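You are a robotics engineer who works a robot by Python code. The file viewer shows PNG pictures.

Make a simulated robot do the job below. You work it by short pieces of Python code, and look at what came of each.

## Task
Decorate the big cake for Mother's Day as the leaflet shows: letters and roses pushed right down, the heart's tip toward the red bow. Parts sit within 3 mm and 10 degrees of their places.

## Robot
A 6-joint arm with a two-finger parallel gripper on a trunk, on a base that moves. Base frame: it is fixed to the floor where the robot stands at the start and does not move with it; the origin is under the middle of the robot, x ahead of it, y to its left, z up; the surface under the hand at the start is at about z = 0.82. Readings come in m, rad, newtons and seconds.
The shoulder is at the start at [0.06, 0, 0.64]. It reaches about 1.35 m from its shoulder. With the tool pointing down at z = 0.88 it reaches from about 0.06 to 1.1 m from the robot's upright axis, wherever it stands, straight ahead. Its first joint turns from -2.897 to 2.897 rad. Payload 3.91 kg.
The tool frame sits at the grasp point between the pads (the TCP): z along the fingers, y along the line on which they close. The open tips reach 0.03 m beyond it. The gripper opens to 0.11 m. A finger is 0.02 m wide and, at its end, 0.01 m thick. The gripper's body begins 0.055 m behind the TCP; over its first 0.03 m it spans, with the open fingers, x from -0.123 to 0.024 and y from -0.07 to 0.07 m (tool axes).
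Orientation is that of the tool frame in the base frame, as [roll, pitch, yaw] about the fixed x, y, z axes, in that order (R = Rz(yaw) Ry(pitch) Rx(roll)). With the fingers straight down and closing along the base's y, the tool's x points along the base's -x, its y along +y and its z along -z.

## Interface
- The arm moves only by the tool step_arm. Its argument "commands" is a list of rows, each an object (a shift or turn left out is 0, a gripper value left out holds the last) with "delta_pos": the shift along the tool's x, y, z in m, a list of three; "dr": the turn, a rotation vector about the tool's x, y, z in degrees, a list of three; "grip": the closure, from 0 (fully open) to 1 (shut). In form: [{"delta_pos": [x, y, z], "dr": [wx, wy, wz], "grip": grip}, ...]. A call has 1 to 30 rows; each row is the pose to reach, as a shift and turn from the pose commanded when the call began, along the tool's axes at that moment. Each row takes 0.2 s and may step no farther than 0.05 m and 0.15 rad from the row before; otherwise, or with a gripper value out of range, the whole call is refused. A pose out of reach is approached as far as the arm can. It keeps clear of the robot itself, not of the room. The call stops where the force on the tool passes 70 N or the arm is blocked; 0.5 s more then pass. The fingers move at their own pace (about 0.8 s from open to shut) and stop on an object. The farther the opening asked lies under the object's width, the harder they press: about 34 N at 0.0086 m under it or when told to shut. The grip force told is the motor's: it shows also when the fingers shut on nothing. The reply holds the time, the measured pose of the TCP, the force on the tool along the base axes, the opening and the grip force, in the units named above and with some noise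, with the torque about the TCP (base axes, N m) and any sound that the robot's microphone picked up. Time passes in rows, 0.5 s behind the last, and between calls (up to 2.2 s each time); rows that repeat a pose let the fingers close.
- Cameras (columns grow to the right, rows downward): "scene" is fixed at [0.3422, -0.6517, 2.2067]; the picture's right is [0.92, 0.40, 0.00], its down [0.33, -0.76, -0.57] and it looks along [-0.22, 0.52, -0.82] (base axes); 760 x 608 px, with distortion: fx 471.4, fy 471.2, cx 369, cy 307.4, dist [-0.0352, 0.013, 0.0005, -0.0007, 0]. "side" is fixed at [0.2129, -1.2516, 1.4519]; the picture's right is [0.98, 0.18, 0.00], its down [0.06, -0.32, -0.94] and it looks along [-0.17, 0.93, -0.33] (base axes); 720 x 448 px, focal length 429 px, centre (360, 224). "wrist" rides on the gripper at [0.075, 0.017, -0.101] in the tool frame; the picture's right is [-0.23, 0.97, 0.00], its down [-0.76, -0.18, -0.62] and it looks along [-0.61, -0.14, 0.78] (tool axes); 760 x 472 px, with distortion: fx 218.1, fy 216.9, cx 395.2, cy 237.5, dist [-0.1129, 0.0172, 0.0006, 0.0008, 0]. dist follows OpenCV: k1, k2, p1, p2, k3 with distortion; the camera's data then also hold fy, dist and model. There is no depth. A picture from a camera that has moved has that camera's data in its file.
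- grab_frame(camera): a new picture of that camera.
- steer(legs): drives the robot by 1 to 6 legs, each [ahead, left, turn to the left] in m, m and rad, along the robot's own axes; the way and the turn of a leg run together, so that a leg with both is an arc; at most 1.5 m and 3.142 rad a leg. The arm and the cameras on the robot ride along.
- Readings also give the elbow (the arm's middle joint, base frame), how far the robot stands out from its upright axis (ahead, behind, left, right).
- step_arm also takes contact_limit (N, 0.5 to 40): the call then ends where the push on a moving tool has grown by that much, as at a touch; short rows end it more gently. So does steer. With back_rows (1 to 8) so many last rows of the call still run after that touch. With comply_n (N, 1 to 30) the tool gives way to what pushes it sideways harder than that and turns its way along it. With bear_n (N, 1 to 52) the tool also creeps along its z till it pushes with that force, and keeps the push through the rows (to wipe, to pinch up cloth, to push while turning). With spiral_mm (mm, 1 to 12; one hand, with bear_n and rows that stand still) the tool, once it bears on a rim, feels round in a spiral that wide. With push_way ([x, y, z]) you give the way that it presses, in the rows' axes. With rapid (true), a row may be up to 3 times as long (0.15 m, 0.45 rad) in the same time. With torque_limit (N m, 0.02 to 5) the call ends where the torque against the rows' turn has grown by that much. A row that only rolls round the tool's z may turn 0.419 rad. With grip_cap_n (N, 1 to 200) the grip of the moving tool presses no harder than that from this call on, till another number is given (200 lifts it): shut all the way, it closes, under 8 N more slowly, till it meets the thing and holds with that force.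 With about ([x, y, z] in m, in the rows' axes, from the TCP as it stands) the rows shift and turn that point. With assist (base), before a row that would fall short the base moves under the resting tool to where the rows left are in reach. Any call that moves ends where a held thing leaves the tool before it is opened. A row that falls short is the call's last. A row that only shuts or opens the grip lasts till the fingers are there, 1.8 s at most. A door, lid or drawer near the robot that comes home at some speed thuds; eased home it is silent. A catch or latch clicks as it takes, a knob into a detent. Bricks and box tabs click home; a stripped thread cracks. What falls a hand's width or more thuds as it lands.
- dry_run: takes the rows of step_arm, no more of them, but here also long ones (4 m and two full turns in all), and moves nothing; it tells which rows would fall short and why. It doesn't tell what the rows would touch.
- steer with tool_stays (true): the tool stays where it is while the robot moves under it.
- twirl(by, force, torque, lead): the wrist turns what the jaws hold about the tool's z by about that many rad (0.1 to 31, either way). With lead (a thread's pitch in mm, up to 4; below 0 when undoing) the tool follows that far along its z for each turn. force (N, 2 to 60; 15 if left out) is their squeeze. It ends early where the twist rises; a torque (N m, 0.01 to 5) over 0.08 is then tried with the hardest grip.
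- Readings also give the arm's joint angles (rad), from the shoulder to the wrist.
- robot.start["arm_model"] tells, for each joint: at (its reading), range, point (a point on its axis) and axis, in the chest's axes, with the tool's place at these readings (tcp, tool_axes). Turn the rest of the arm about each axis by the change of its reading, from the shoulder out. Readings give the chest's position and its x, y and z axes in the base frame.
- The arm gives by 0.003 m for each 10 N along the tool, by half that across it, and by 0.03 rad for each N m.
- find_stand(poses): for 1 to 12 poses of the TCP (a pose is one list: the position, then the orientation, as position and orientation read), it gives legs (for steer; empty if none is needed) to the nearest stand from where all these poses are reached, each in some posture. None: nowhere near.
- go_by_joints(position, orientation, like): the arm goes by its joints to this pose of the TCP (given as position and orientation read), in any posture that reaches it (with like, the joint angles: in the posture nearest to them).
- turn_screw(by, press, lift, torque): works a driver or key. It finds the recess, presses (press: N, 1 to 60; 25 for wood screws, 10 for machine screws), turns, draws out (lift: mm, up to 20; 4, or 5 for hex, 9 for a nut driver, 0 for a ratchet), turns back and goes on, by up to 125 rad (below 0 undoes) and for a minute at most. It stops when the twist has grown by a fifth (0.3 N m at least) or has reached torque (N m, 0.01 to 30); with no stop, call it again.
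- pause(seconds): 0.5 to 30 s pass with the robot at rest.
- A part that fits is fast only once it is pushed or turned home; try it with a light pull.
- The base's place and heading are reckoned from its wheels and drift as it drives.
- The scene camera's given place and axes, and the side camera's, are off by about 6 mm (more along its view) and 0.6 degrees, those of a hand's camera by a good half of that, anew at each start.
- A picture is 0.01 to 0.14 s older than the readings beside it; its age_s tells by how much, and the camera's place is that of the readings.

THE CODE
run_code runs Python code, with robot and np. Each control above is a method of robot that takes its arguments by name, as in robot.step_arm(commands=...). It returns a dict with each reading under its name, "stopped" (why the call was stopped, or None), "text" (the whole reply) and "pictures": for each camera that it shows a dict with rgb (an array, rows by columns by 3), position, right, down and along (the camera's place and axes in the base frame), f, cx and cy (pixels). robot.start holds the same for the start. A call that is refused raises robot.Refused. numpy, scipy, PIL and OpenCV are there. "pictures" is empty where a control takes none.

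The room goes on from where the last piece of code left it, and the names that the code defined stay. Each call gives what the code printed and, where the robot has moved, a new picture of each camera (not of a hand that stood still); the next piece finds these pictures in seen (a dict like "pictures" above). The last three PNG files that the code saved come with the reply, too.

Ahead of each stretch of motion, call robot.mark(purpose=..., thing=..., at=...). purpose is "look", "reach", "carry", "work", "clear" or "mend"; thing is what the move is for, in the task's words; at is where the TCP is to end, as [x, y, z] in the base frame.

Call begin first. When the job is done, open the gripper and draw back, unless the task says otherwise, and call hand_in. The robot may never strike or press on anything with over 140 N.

Request:
begin()

```text
The code runs in /workdir/runs/start0.
clock: 0.0
position: [0.4521, 0.386, 1.1741]
orientation: [-3.138, -0.001, -3.141]
force: [-0.8, -1.0, 0.1]
torque: [-0.03, -0.04, -0.01]
opening: 0.11
grip_force: 0.0
joint angles: [-0.778, -0.049, 0.0, 1.435, 0.0, 1.754, 0.778]
elbow: [0.071, 0.0124, 1.2329]
robot x, y, heading: [0.0023, 0.0, -0.003]
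stands out: [0.577, 0.305, 0.456, 0.305]
chest position: [0.0609, 0.001, 0.6395]
chest axes: [[1.0, 0.0, -0.0022], [0.0, 1.0, -0.0012], [0.0022, 0.0012, 1.0]]
at 0 s; pictures: scene, wrist, side
```

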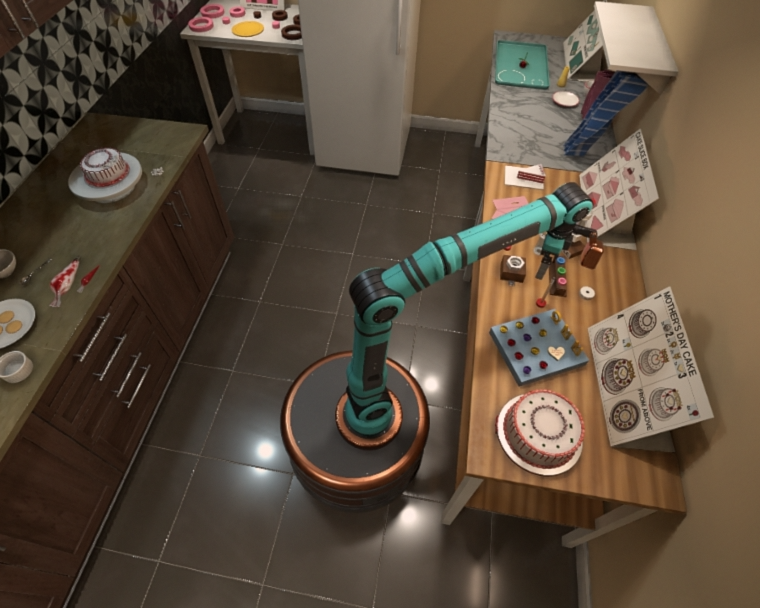

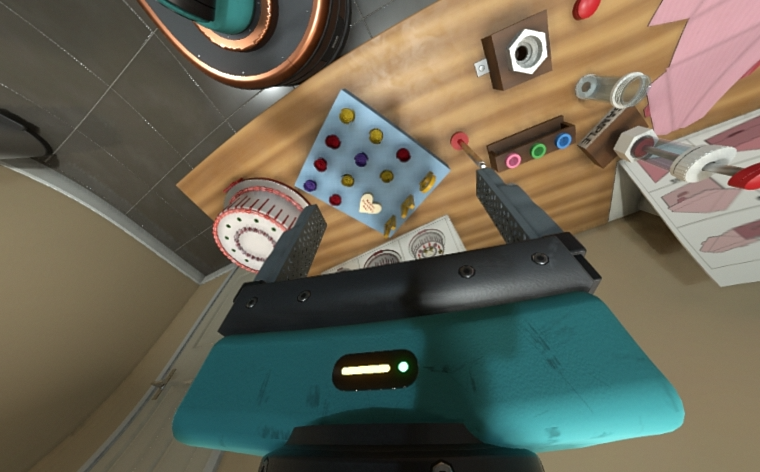

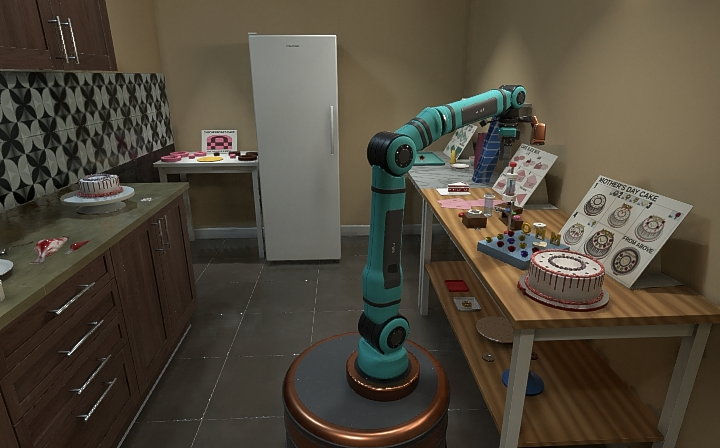

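```python
from PIL import Image
import cv2
print(robot.start.keys())
P=robot.start['pictures']
for k,v in P.items():
    print(k,{a:(b if a!='rgb' else b.shape) for a,b in v.items()})
print(robot.start['arm_model'])
def crop(p,box,s,name):
    im=Image.fromarray(p['rgb'] if isinstance(p,dict) else p).crop(box)
    im=im.resize((int(im.width*s),int(im.height*s)),Image.BICUBIC); im.save(name)
crop(P['scene'],(570,270,730,460),6,'a.png')
crop(P['scene'],(475,295,610,485),6,'b.png')
crop(P['side'],(460,160,710,320),5,'c.png')
```

```text
dict_keys(['stopped', 'text', 'clock', 'position', 'orientation', 'force', 'torque', 'opening', 'grip_force', 'joint angles', 'elbow', 'robot x, y, heading', 'stands out', 'chest position', 'chest axes', 'pictures', 'arm_model'])
scene {'position': array([ 0.3422, -0.6517,  2.2067]), 'right': array([0.9184, 0.3956, 0.    ]), 'down': array([ 0.3256, -0.7557, -0.5682]), 'along': array([-0.2248,  0.5219, -0.8229]), 'f': 471.4, 'cx': 369.0, 'cy': 307.4, 'fy': 471.2, 'dist': array([-0.0352,  0.013 ,  0.0005, -0.0007,  0.    ]), 'model': 'radial', 'age_s': 0.073, 'rgb': (608, 760, 3)}
wrist {'position': array([0.3772, 0.4025, 1.2752]), 'right': array([ 2.275e-01,  9.737e-01, -3.000e-04]), 'down': array([ 0.7618, -0.1777,  0.6229]), 'along': array([ 0.6064, -0.142 , -0.7823]), 'f': 218.1, 'cx': 395.2, 'cy': 237.5, 'fy': 216.9, 'dist': array([-0.1129,  0.0172,  0.0006,  0.0008,  0.    ]), 'model': 'radial', 'age_s': 0.038, 'rgb': (472, 760, 3)}
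side {'position': array([ 0.2129, -1.2516,  1.4519]), 'right': array([0.984 , 0.1783, 0.    ]), 'down': array([ 0.0589, -0.3249, -0.9439]), 'along': array([-0.1683,  0.9288, -0.3302]), 'f': 428.7, 'cx': 360.0, 'cy': 224.0, 'age_s': 0.104, 'rgb': (448, 720, 3)}
{'at': [-0.77929, -0.04835, 0.0, 1.43449, -0.0007, 1.75423, 0.77911], 'range': [[-2.86234, 2.86234], [-1.46608, 2.05949], [0.0, 0.0], [0.03491, 2.56563], [-2.86234, 2.86234], [-2.00713, 2.00713], [-3.00197, 3.00197]], 'point': [[-0.0011, -0.0006, -0.1493], [-0.0014, -0.0008, 0.0007], [-0.0079, -0.0071, 0.1783], [0.0097, 0.0108, 0.595], [0.126, 0.1257, 0.673], [0.386, 0.3826, 0.7422], [0.3863, 0.3827, 0.6722]], 'axis': [[0.0022, 0.0012, -1.0], [-0.7027, 0.7114, -0.0007], [0.0, 0.0, 0.0], [-0.7027, 0.7114, -0.0007], [0.6989, 0.6906, 0.186], [-0.7027, 0.7115, -0.0013], [0.0035, 0.0016, -1.0]], 'slides': [False, False, False, False, False, False, False], 'tcp': [0.3867, 0.3829, 0.5372], 'tool_axes': [[-1.0, 0.0, -0.0035], [0.0, 1.0, 0.0016], [0.0035, 0.0016, -1.0]]}
at 0 s; pictures: a.png, b.png, c.png
```

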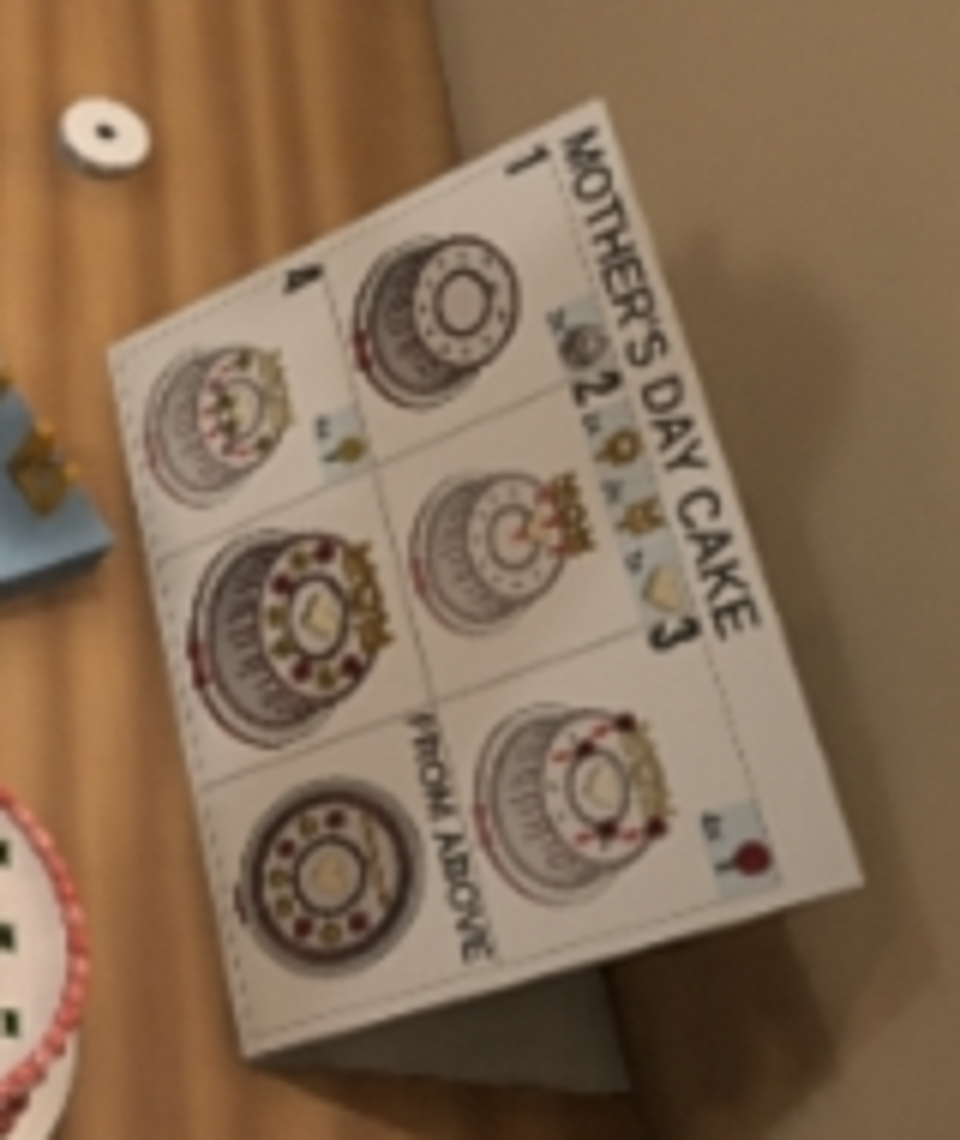

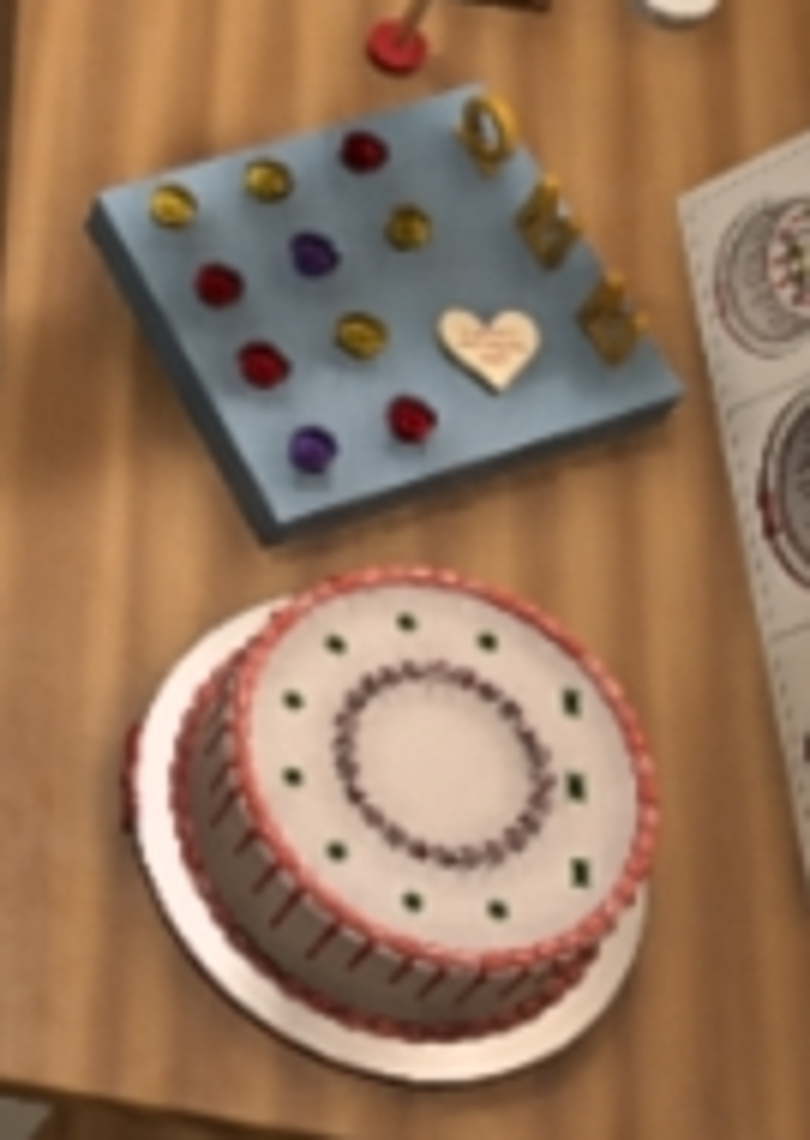

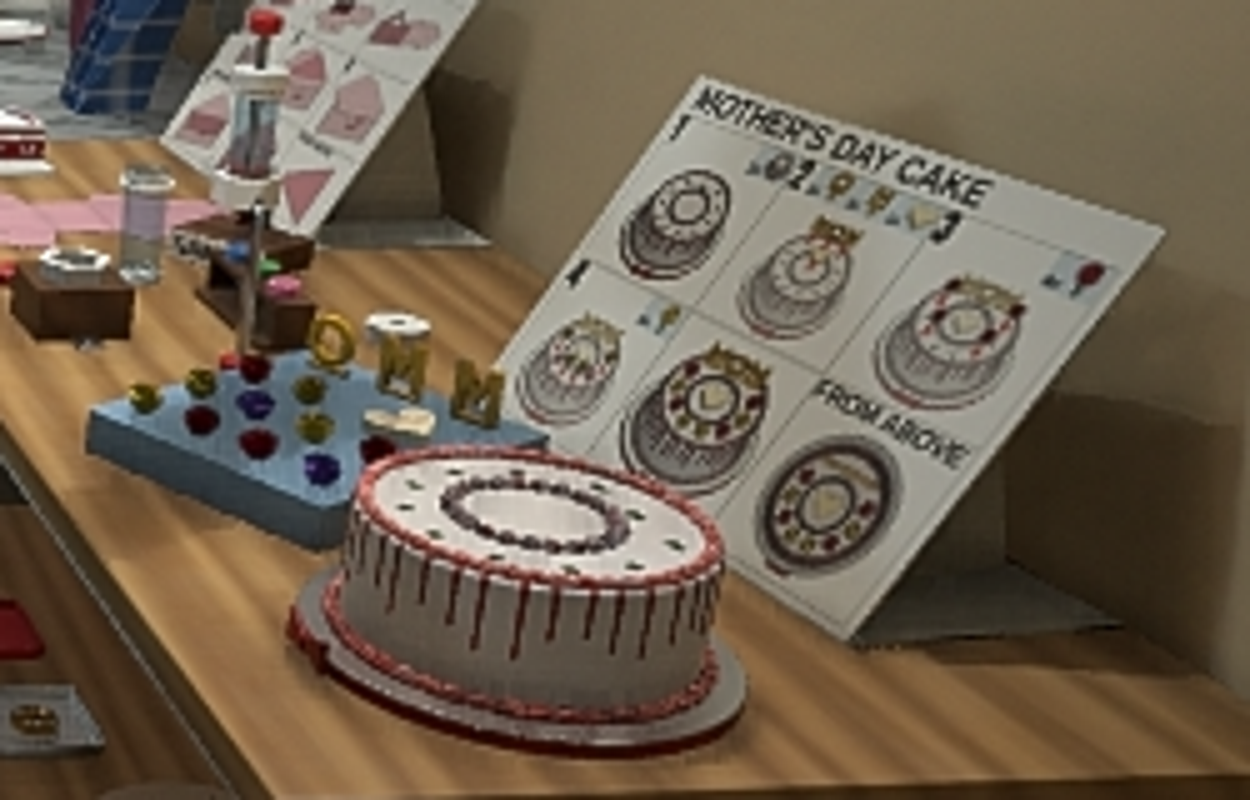

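```python
import time
from scipy.spatial.transform import Rotation as Rot
from scipy.optimize import least_squares
def avg(cam,n=8):
    fs=[robot.grab_frame(camera=cam)['pictures'][cam] for i in range(n)]
    p=dict(fs[-1]); p['rgb']=np.clip(np.mean([f['rgb'].astype(float) for f in fs],0)+.5,0,255).astype(np.uint8)
    for k in ['position','right','down','along']:
        p[k]=np.mean([f[k] for f in fs],0)
    return p
t=time.time()
r=robot.grab_frame(camera='scene'); print(r['text'])
S0=avg('scene',12); D0=avg('side',12); W0=avg('wrist',12)
print(time.time()-t)
def rect(p,quad,size,name):
    H=cv2.getPerspectiveTransform(np.float32(quad),np.float32([[0,0],[size[0],0],[size[0],size[1]],[0,size[1]]]))
    im=cv2.warpPerspective(p['rgb'],H,size,flags=cv2.INTER_LANCZOS4); Image.fromarray(im).save(name)
q=np.array([[600,97],[864,882],[245,1058],[108,348]])/6+[570,270]-.5
rect(S0,q,(1400,1000),'a.png')
q=np.array([[700,75],[1166,230],[850,640],[478,392]])/5+[460,160]-.5
rect(D0,q,(1400,1000),'b.png')
crop(W0,(200,70,480,290),5,'c.png')
```

```text
taken
18.41585612297058
at 0 s; pictures: a.png, b.png, c.png
```

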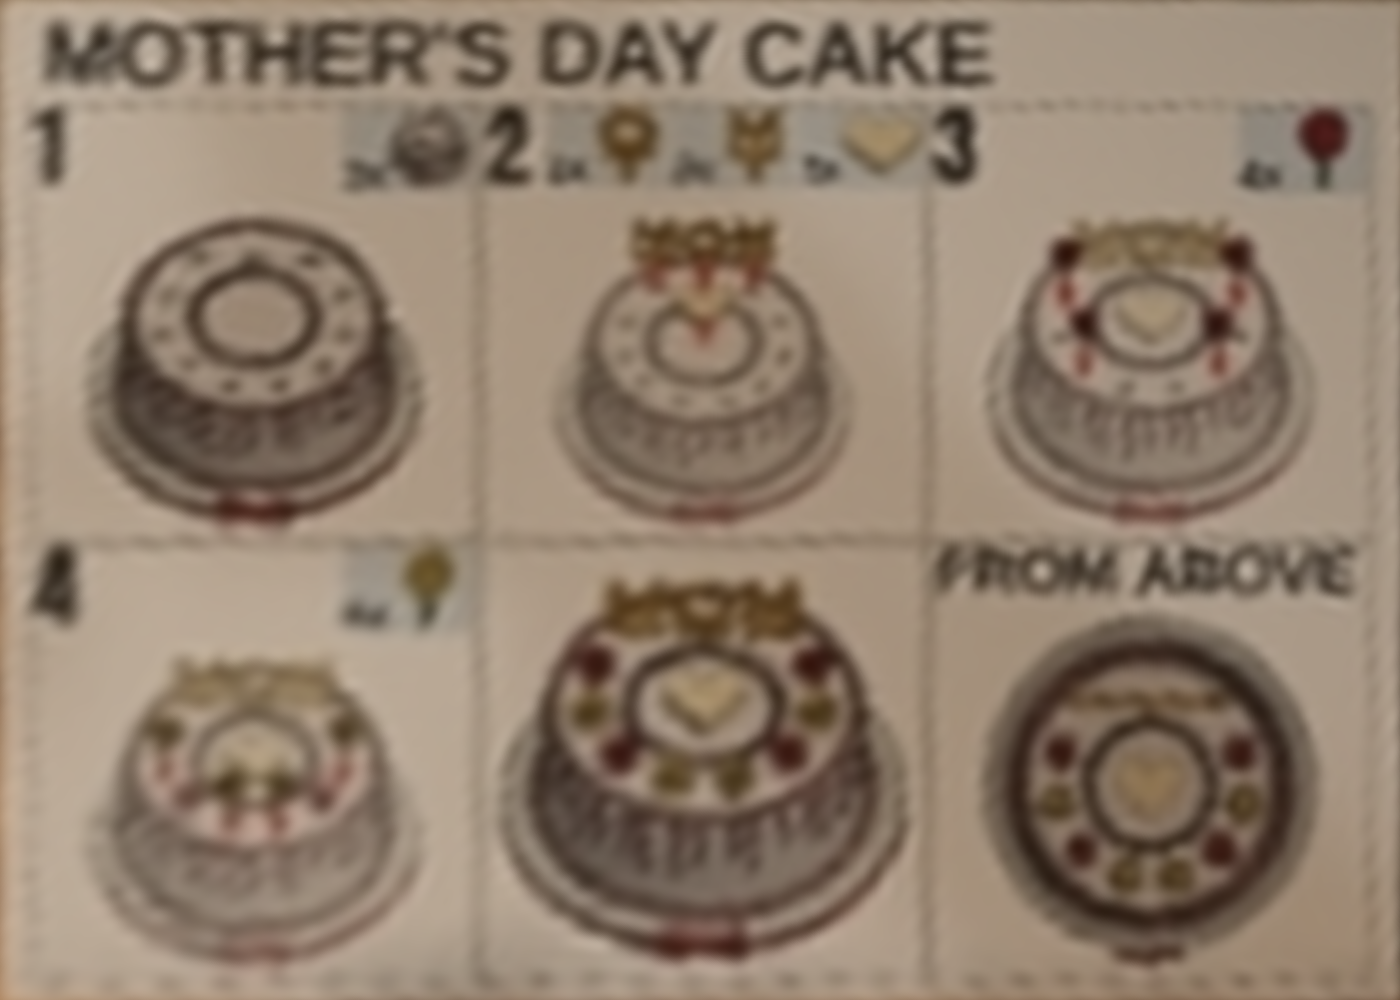

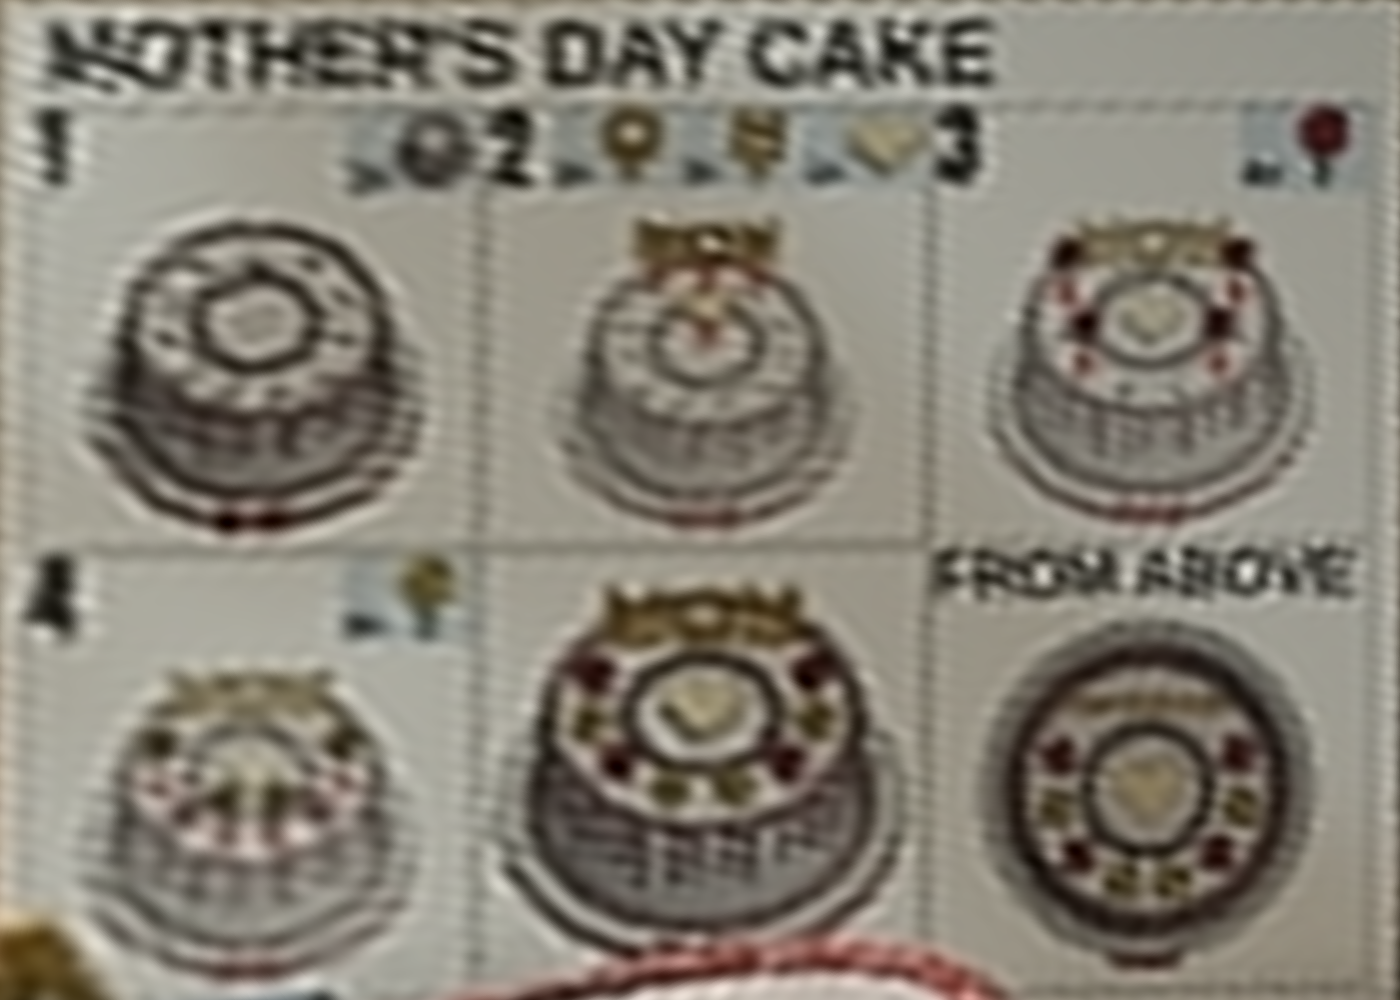

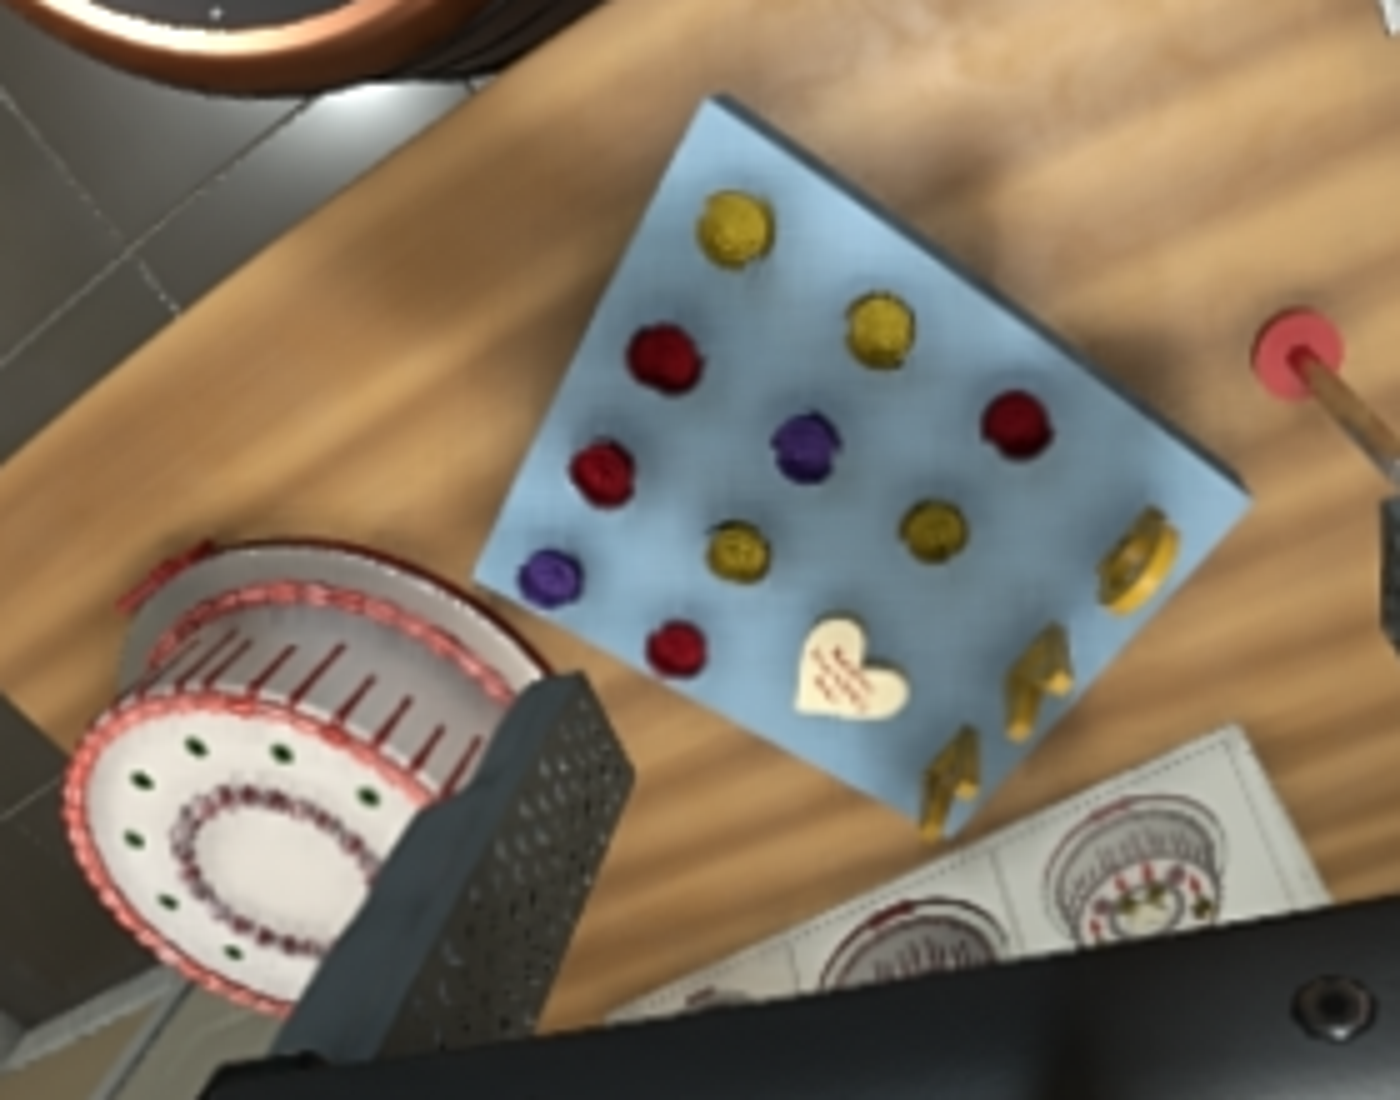

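```python
def Kd(p):
    K=np.array([[p['f'],0,p['cx']],[0,p.get('fy',p['f']),p['cy']],[0,0,1.]]); d=np.array(p.get('dist',np.zeros(5)),float); return K,d
def Rc(p):
    R=np.array([p['right'],p['down'],p['along']]).T
    u,s,vt=np.linalg.svd(R); return u@vt
def norm_pts(p,uv):
    K,d=Kd(p); uv=np.asarray(uv,float).reshape(-1,1,2)
    return cv2.undistortPointsIter(uv,K,d,None,None,(cv2.TERM_CRITERIA_COUNT|cv2.TERM_CRITERIA_EPS,100,1e-10)).reshape(-1,2)
def ray(p,uv):
    n=norm_pts(p,uv); v=np.c_[n,np.ones(len(n))]@Rc(p).T
    return v/np.linalg.norm(v,axis=1,keepdims=True)
def proj(p,X):
    K,d=Kd(p); X=np.asarray(X,float).reshape(-1,3); Y=(X-p['position'])@Rc(p)
    x=Y[:,0]/Y[:,2]; y=Y[:,1]/Y[:,2]; r2=x*x+y*y
    g=1+d[0]*r2+d[1]*r2**2+d[4]*r2**3
    xd=x*g+2*d[2]*x*y+d[3]*(r2+2*x*x); yd=y*g+d[2]*(r2+2*y*y)+2*d[3]*x*y
    return np.c_[K[0,0]*xd+K[0,2],K[1,1]*yd+K[1,2]]
def onz(p,uv,z):
    v=ray(p,uv); t=(z-p['position'][2])/v[:,2]; return p['position']+v*t[:,None]
def tri(obs):
    A=np.zeros((3,3)); b=np.zeros(3)
    for p,uv in obs:
        v=ray(p,uv)[0]; M=np.eye(3)-np.outer(v,v); A+=M; b+=M@p['position']
    X=np.linalg.solve(A,b)
    return X,[np.round(proj(p,X)[0]-np.ravel(uv),1) for p,uv in obs]
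np.set_printoptions(precision=4,suppress=True,linewidth=160)
sc=lambda x,y:np.array([x,y])/6+[475,295]-.5
wr=lambda x,y:np.array([x,y])/5+[200,70]-.5
sd=lambda x,y:np.array([x,y])/5+[460,160]-.5
pts={
'blkA':(sc(103,193),wr(708,97),sd(90,408)),
'blkB':(sc(478,85),wr(1250,500),None),
'blkC':(sc(683,392),wr(950,838),sd(548,435)),
'blkD':(sc(277,524),wr(474,578),sd(318,508)),
'Y1':(sc(172,206),wr(736,230),sd(145,398)),
'Y2':(sc(268,181),wr(881,331),sd(201,382)),
'R3':(sc(363,152),wr(1017,425),sd(255,368)),
'R1':(sc(218,286),wr(665,358),sd(202,420)),
'P1':(sc(314,255),wr(806,447),sd(256,404)),
'Y3':(sc(408,228),wr(934,531),sd(310,390)),
'R2':(sc(263,365),wr(603,473),sd(259,443)),
'Y4':(sc(361,335),wr(738,552),sd(315,428)),
'P2':(sc(313,450),wr(551,578),sd(322,468)),
'R4':(sc(411,419),wr(677,650),None),
'htip':(sc(499,390),wr(797,711),None),
'O':(sc(487,128),wr(1138,562),sd(332,340)),
'Ma':(sc(548,222),wr(1037,680),sd(402,368)),
'Mb':(sc(611,318),wr(950,782),sd(478,393)),
'h2':(sc(406,622),wr(370,797),sd(455,472)),
'h3':(sc(336,644),wr(282,753),sd(414,485)),
'h4':(sc(293,700),wr(196,746),sd(406,508)),
'h5':(sc(293,776),wr(142,780),sd(436,534)),
'h6':(sc(337,850),wr(134,838),sd(497,557)),
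'h7':(sc(413,902),wr(168,902),sd(570,570)),
'h8':(sc(498,910),wr(234,953),sd(634,566)),
'h1':(sc(487,641),None,sd(518,474)),
's1':(sc(571,702),None,sd(597,487)),
's2':(sc(576,787),None,sd(636,514)),
's3':(sc(581,873),None,sd(675,545)),
}
X0={}
for k,v in pts.items():
    X,e=tri([(p,u) for p,u in zip((S0,W0,D0),v) if u is not None]); X0[k]=X; print(k,X,e)
qs=np.array([[600,97],[864,882],[245,1058],[108,348]])/6+[570,270]-.5
qd=np.array([[700,75],[1166,230],[850,640],[478,392]])/5+[460,160]-.5
for a,b in zip(qs,qd): print('leaf',tri([(S0,a),(D0,b)]))
crop(S0,(490,170,650,320),6,'a.png')
crop(D0,(460,70,580,240),6,'b.png')
```

```text
blkA [0.3805 0.3065 0.853 ] [array([-1.4, -2.4]), array([-0.7,  5.1]), array([-0.1,  1.2])]
blkB [0.572  0.4774 0.8279] [array([-0.9,  0.2]), array([0.7, 1.2])]
blkC [0.7077 0.3083 0.8515] [array([-1.3, -2.5]), array([-0.8,  2.2]), array([0.6, 1.9])]
blkD [0.5203 0.1429 0.8516] [array([-1.2, -2.8]), array([-1.1,  2.3]), array([0.8, 2.1])]
Y1 [0.4199 0.3047 0.8645] [array([-1. , -2.1]), array([-0.9,  3.5]), array([0. , 1.2])]
Y2 [0.4653 0.3435 0.8649] [array([-1.1, -2.4]), array([-1.2,  3.5]), array([0.2, 1.4])]
R3 [0.5106 0.3841 0.8645] [array([-1.3, -2.3]), array([-1. ,  3.4]), array([0.2, 1.4])]
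R1 [0.4557 0.264  0.8644] [array([-1.1, -2.3]), array([-0.7,  3.8]), array([-0.1,  1.5])]
P1 [0.5    0.3044 0.8645] [array([-1.3, -2.2]), array([-0.7,  3.3]), array([0.2, 1.4])]
Y3 [0.5449 0.3433 0.8638] [array([-1.3, -2.2]), array([-0.8,  3.1]), array([0.2, 1.5])]
R2 [0.4901 0.224  0.865 ] [array([-1.2, -2.2]), array([-0.6,  3.3]), array([0.1, 1.6])]
Y4 [0.5351 0.2639 0.8638] [array([-1.3, -2.1]), array([-0.5,  3.1]), array([0.2, 1.5])]
P2 [0.5262 0.1837 0.865 ] [array([-1.3, -2.3]), array([-0.5,  3.1]), array([0.2, 1.8])]
R4 [0.5743 0.2219 0.8534] [array([-1.4,  0. ]), array([1. , 1.7])]
htip [0.6175 0.2619 0.8491] [array([-0.9,  0.1]), array([0.6, 1. ])]
O [0.571  0.4192 0.8777] [array([-1.2, -2.4]), array([-1.2,  3.7]), array([-0.1,  1.7])]
Ma [0.6149 0.3704 0.8754] [array([-1.2, -2.3]), array([-0.9,  2.8]), array([0.3, 1.7])]
Mb [0.658  0.3216 0.876 ] [array([-1.1, -2.4]), array([-0.8,  2.7]), array([0.3, 1.9])]
h2 [0.5842 0.08   0.9095] [array([-1.3, -2.4]), array([-0.7,  2.8]), array([0.4, 2.2])]
h3 [0.5542 0.0542 0.9096] [array([-1.5, -2.4]), array([-0.5,  3. ]), array([0.4, 2.1])]
h4 [0.5414 0.0168 0.9096] [array([-1.4, -2.3]), array([-0.4,  3.1]), array([0.2, 2.1])]
h5 [ 0.5502 -0.0216  0.9103] [array([-1.4, -2.4]), array([-0.5,  3.1]), array([0.2, 2.3])]
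h6 [ 0.5776 -0.0496  0.9106] [array([-1.5, -2.5]), array([-0.5,  3. ]), array([0.3, 2.4])]
h7 [ 0.6154 -0.0603  0.9106] [array([-1.7, -2.6]), array([-0.6,  2.7]), array([0.8, 2.5])]
h8 [ 0.6532 -0.0483  0.9106] [array([-1.7, -2.7]), array([-0.7,  2.5]), array([0.9, 2.5])]
h1 [0.6219 0.0744 0.9202] [array([-1.4, -0.8]), array([1.6, 0.2])]
s1 [0.6644 0.0583 0.9216] [array([-1.7, -1.1]), array([2. , 0.2])]
s2 [0.6738 0.0151 0.9235] [array([-1.7, -1.1]), array([2. , 0.2])]
s3 [ 0.6832 -0.0256  0.9229] [array([-1.8, -1.2]), array([2.2, 0.2])]
leaf (array([0.8315, 0.4892, 1.0909]), [array([-2.2, -1. ]), array([1.9, 0. ])])
leaf (array([0.9587, 0.0942, 1.0923]), [array([-3. , -1.8]), array([ 3.1, -0.1])])
leaf (array([0.8168, 0.0427, 0.839 ]), [array([-1.6, -1.1]), array([2. , 0.2])])
leaf (array([0.6907, 0.4342, 0.8431]), [array([-0.8, -0.4]), array([0.8, 0.1])])
at 0 s; pictures: a.png, b.png
```

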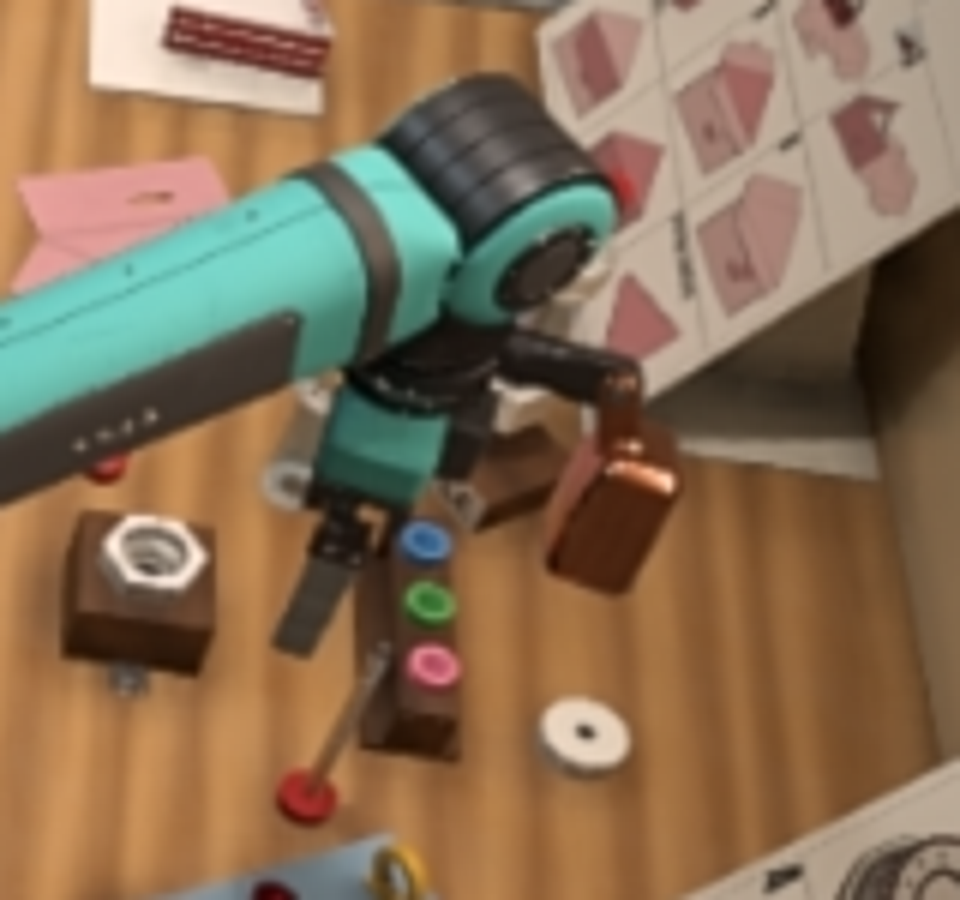

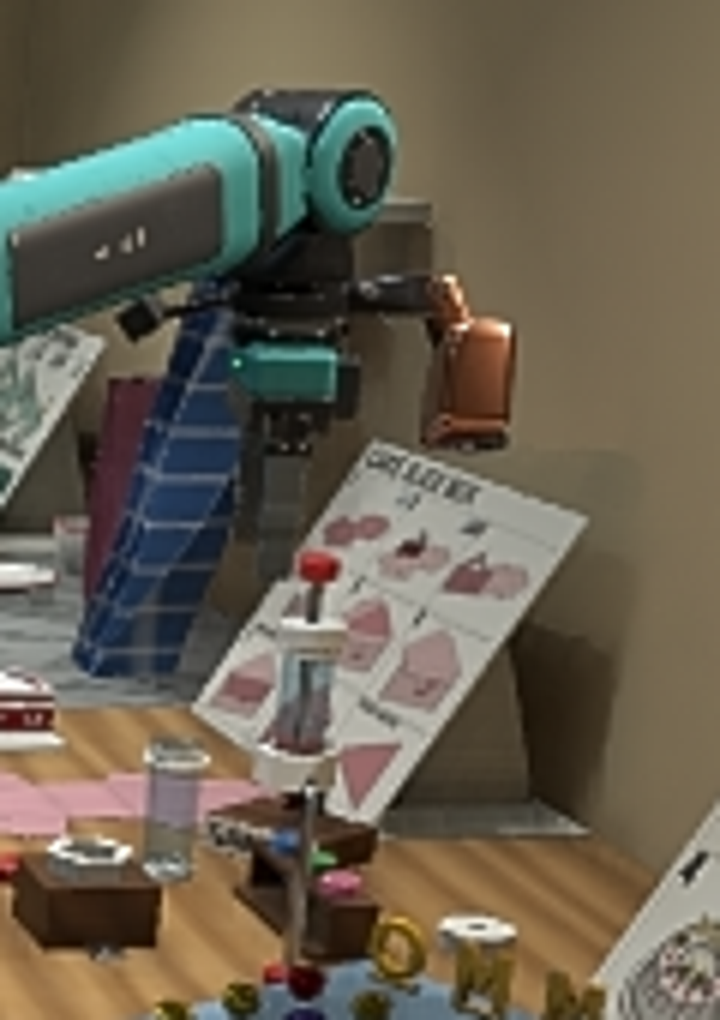

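```python
rs=[robot.grab_frame(camera='wrist') for i in range(4)]
for r in rs: print({k:v for k,v in r.items() if k not in('pictures',)}, r['pictures']['wrist']['position'], r['pictures']['wrist']['along'])
print(robot.start['position'],robot.start['orientation'])
crop(W0,(230,140,580,320),4,'a.png')
print([a for a in dir(robot) if not a.startswith('_')])
```

```text
{'stopped': None, 'text': 'taken', 'taken': ''} [0.3772 0.4025 1.2752] [ 0.6064 -0.142  -0.7823]
{'stopped': None, 'text': 'taken', 'taken': ''} [0.3772 0.4025 1.2752] [ 0.6064 -0.142  -0.7823]
{'stopped': None, 'text': 'taken', 'taken': ''} [0.3772 0.4025 1.2752] [ 0.6064 -0.142  -0.7823]
{'stopped': None, 'text': 'taken', 'taken': ''} [0.3772 0.4025 1.2752] [ 0.6064 -0.142  -0.7823]
[0.4521, 0.386, 1.1741] [-3.138, -0.001, -3.141]
['Refused', 'start']
at 0 s; pictures: a.png
```

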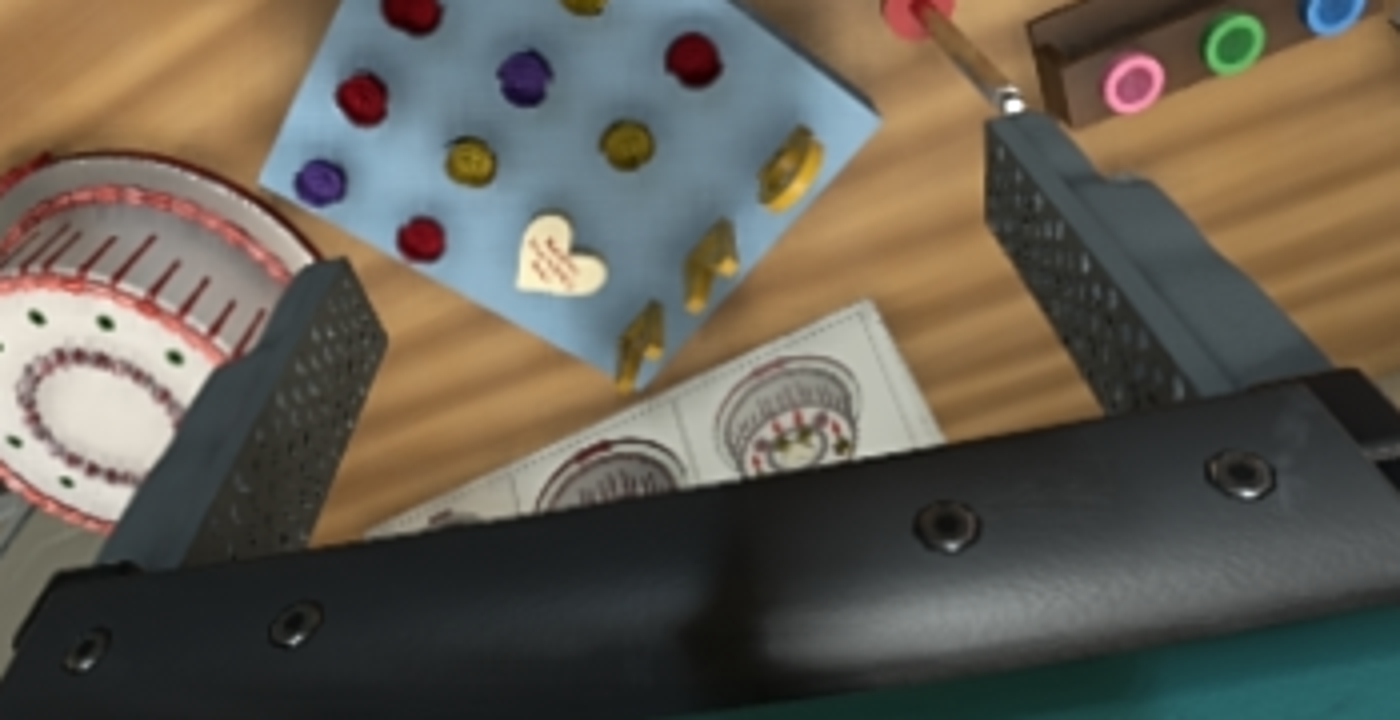

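```python
def Rrpy(o): return Rot.from_euler('xyz',o).as_matrix()
R0=Rrpy(robot.start['orientation']); p0=np.array(robot.start['position'])
Rm=R0.T@Rc(W0); pm=R0.T@(W0['position']-p0); print(Rm.T,pm)
def toolcam(Rm,pm):
    p={k:W0[k] for k in ('f','fy','cx','cy','dist')}; p.update(position=pm,right=Rm[:,0],down=Rm[:,1],along=Rm[:,2]); return p
TC=toolcam(Rm,pm)
F=np.array([[.01,-.055,.03],[-.01,-.055,.03],[.01,.055,.03],[-.01,.055,.03]])
o=np.array([[345,258],[387,338],[985,122],[987,217]])/4+[230,140]-.5
print(proj(TC,F),o)
print(onz(TC,o,.03))
def Rdown(yaw):
    a=np.radians(yaw); x=np.array([np.cos(a),np.sin(a),0]); z=np.array([0,0,-1.]); return np.array([x,np.cross(z,x),z]).T
print(Rdown(180))
# pole next to the block
print(tri([(S0,np.array([380,652])/6+[490,170]-.5),(W0,np.array([1010,100])/4+[230,140]-.5),(D0,np.array([311,787])/6+[460,70]-.5)]))
```

```text
[[-0.2281  0.9736 -0.0034]
 [-0.7611 -0.1805 -0.623 ]
 [-0.6072 -0.1395  0.7822]] [ 0.075   0.0162 -0.1011]
[[317.7181 210.3567]
 [329.0135 232.1108]
 [476.5084 176.8037]
 [476.901  203.1929]] [[315.75 204.  ]
 [326.25 224.  ]
 [475.75 170.  ]
 [476.25 193.75]]
[[ 0.0151 -0.0541  0.03  ]
 [-0.0025 -0.0539  0.03  ]
 [ 0.0148  0.0546  0.03  ]
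 [-0.0024  0.0546  0.03  ]]
[[-1.  0.  0.]
 [ 0.  1.  0.]
 [ 0.  0. -1.]]
(array([0.5188, 0.4996, 0.9633]), [array([-1.2, -2.1]), array([-1.7,  4. ]), array([0.1, 1.2])])
at 0 s; pictures: none, as the robot has not moved
```

```python
from scipy.spatial.transform import Slerp
ST=dict(P=p0.copy(),R=Rdown(180),g=0.0)
LOG=[]
def G(op): return float(np.clip(1-op/0.11,0,1))
def mkrows(poses):
    rows=[]
    for P_,R_,g in poses:
        rows.append(dict(delta_pos=[float(a) for a in ST['R'].T@(P_-ST['P'])],dr=[float(a) for a in np.degrees(Rot.from_matrix(ST['R'].T@R_).as_rotvec())],grip=float(g)))
    return rows
def show(r):
    Rr=Rrpy(r['orientation'])
    print('t',r['clock'],'stop',r['stopped'],'pos',r['position'],'d_mm',np.round((np.array(r['position'])-ST['P'])*1000,1),'drot',np.round(np.degrees(Rot.from_matrix(Rr@ST['R'].T).as_rotvec()),2),'F',r['force'],'T',r['torque'],'op',r['opening'],'gf',r['grip_force'],{k:v for k,v in r.items() if 'sound' in k or 'mean' in k or 'heard' in k})
def run(poses,**kw):
    r=robot.step_arm(commands=mkrows(poses),**kw)
    ST['P'],ST['R'],ST['g']=poses[-1][0].copy(),poses[-1][1].copy(),poses[-1][2]
    show(r)
    LOG.append((r,dict(ST)))
    if r['stopped']:
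        ST['P']=np.array(r['position']); print(r['text'])
    return r
def path(wps,R1=None,g1=None,v=0.04,w=0.13,blend=0.03,rspan=(0,1),gspan=(0,1),nmin=2):
    # rounded polyline from the commanded pose, eased at both ends
    Pw=[ST['P']]+[np.array(a,float) for a in wps]; C=[Pw[0]]
    for i in range(1,len(Pw)-1):
        a,b,c=Pw[i-1],Pw[i],Pw[i+1]; la,lc=np.linalg.norm(a-b),np.linalg.norm(c-b)
        s=b+(a-b)/la*min(blend,la/2); e=b+(c-b)/lc*min(blend,lc/2)
        for t in np.linspace(0,1,20): C.append((1-t)**2*s+2*t*(1-t)*b+t*t*e)
    C.append(Pw[-1]); C=np.array(C); L=np.r_[0,np.cumsum(np.linalg.norm(np.diff(C,axis=0),axis=1)+1e-12)]
    R1=ST['R'] if R1 is None else R1; g1=ST['g'] if g1 is None else g1
    rv=Rot.from_matrix(R1@ST['R'].T).as_rotvec()
    def ease(t,a=0.3):
        vm=1/(1-a); return np.where(t<a,vm*t*t/(2*a),np.where(t>1-a,1-vm*(1-t)**2/(2*a),vm*(t-a/2)))
    for n in range(nmin,31):
        t=np.arange(0,n+1)/n; s=ease(t)
        fr=ease(np.clip((t-rspan[0])/(rspan[1]-rspan[0]),0,1),0.2)
        if np.diff(s).max()*L[-1]<=v and np.diff(fr).max()*np.linalg.norm(rv)<=w: break
    fg=np.clip((t-gspan[0])/(gspan[1]-gspan[0]),0,1)
    return [(np.array([np.interp(s[i]*L[-1],L,C[:,k]) for k in range(3)]),Rot.from_rotvec(rv*fr[i]).as_matrix()@ST['R'],ST['g']+(g1-ST['g'])*fg[i]) for i in range(1,n+1)]
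V={'W0':W0}; W0['cmd']=dict(ST); W0['reads']=[(W0['position'],Rc(W0))]
def view(name,r=None,n=4):
    p=avg('wrist',n); p['cmd']=dict(ST); p['reads']=[(p['position'],Rc(p))]
    if r is not None and 'wrist' in r['pictures']:
        q=r['pictures']['wrist']; p['reads'].append((q['position'],Rc(q))); p['r']={k:v for k,v in r.items() if k!='pictures'}
    V[name]=p; return p
robot.mark(purpose='reach',thing='letter O',at=[0.571,0.425,0.90])
r=run(path([[0.53,0.41,1.08]],Rdown(152),G(0.06)))
print(r['text'])
p=view('W1',r); print(p['reads'])
crop(p,(150,0,650,300),3,'a.png')
```

```text
t 2.1 stop None pos [0.5275, 0.4082, 1.0816] d_mm [-2.5 -1.8  1.6] drot [-0.15  0.28 -0.17] F [0.4, 0.9, 0.5] T [0.0, 0.0, 0.0] op 0.0599 gf 0.1 {}
clock: 2.1
position: [0.5275, 0.4082, 1.0816]
orientation: [-3.137, -0.003, 2.65]
force: [0.4, 0.9, 0.5]
torque: [0.0, 0.0, 0.0]
opening: 0.0599
grip_force: 0.1
joint angles: [-0.717, 0.044, 0.0, 1.504, 0.002, 1.595, 1.208]
elbow: [0.1113, 0.0463, 1.2297]
joints allow a turn about the tool's z of: [1.745, -4.189]
robot x, y, heading: [0.0023, 0.0, -0.003]
stands out: [0.649, 0.305, 0.483, 0.305]
chest position: [0.0612, 0.0011, 0.6395]
chest axes: [[1.0, 0.0, -0.0026], [0.0, 1.0, -0.0015], [0.0026, 0.0015, 1.0]]
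[(array([0.4702, 0.4587, 1.1824]), array([[ 0.6593,  0.5908,  0.4651],
       [ 0.7519, -0.5149, -0.4118],
       [-0.0039,  0.6212, -0.7837]]))]
at 2 s; pictures: scene, wrist, side, a.png
```

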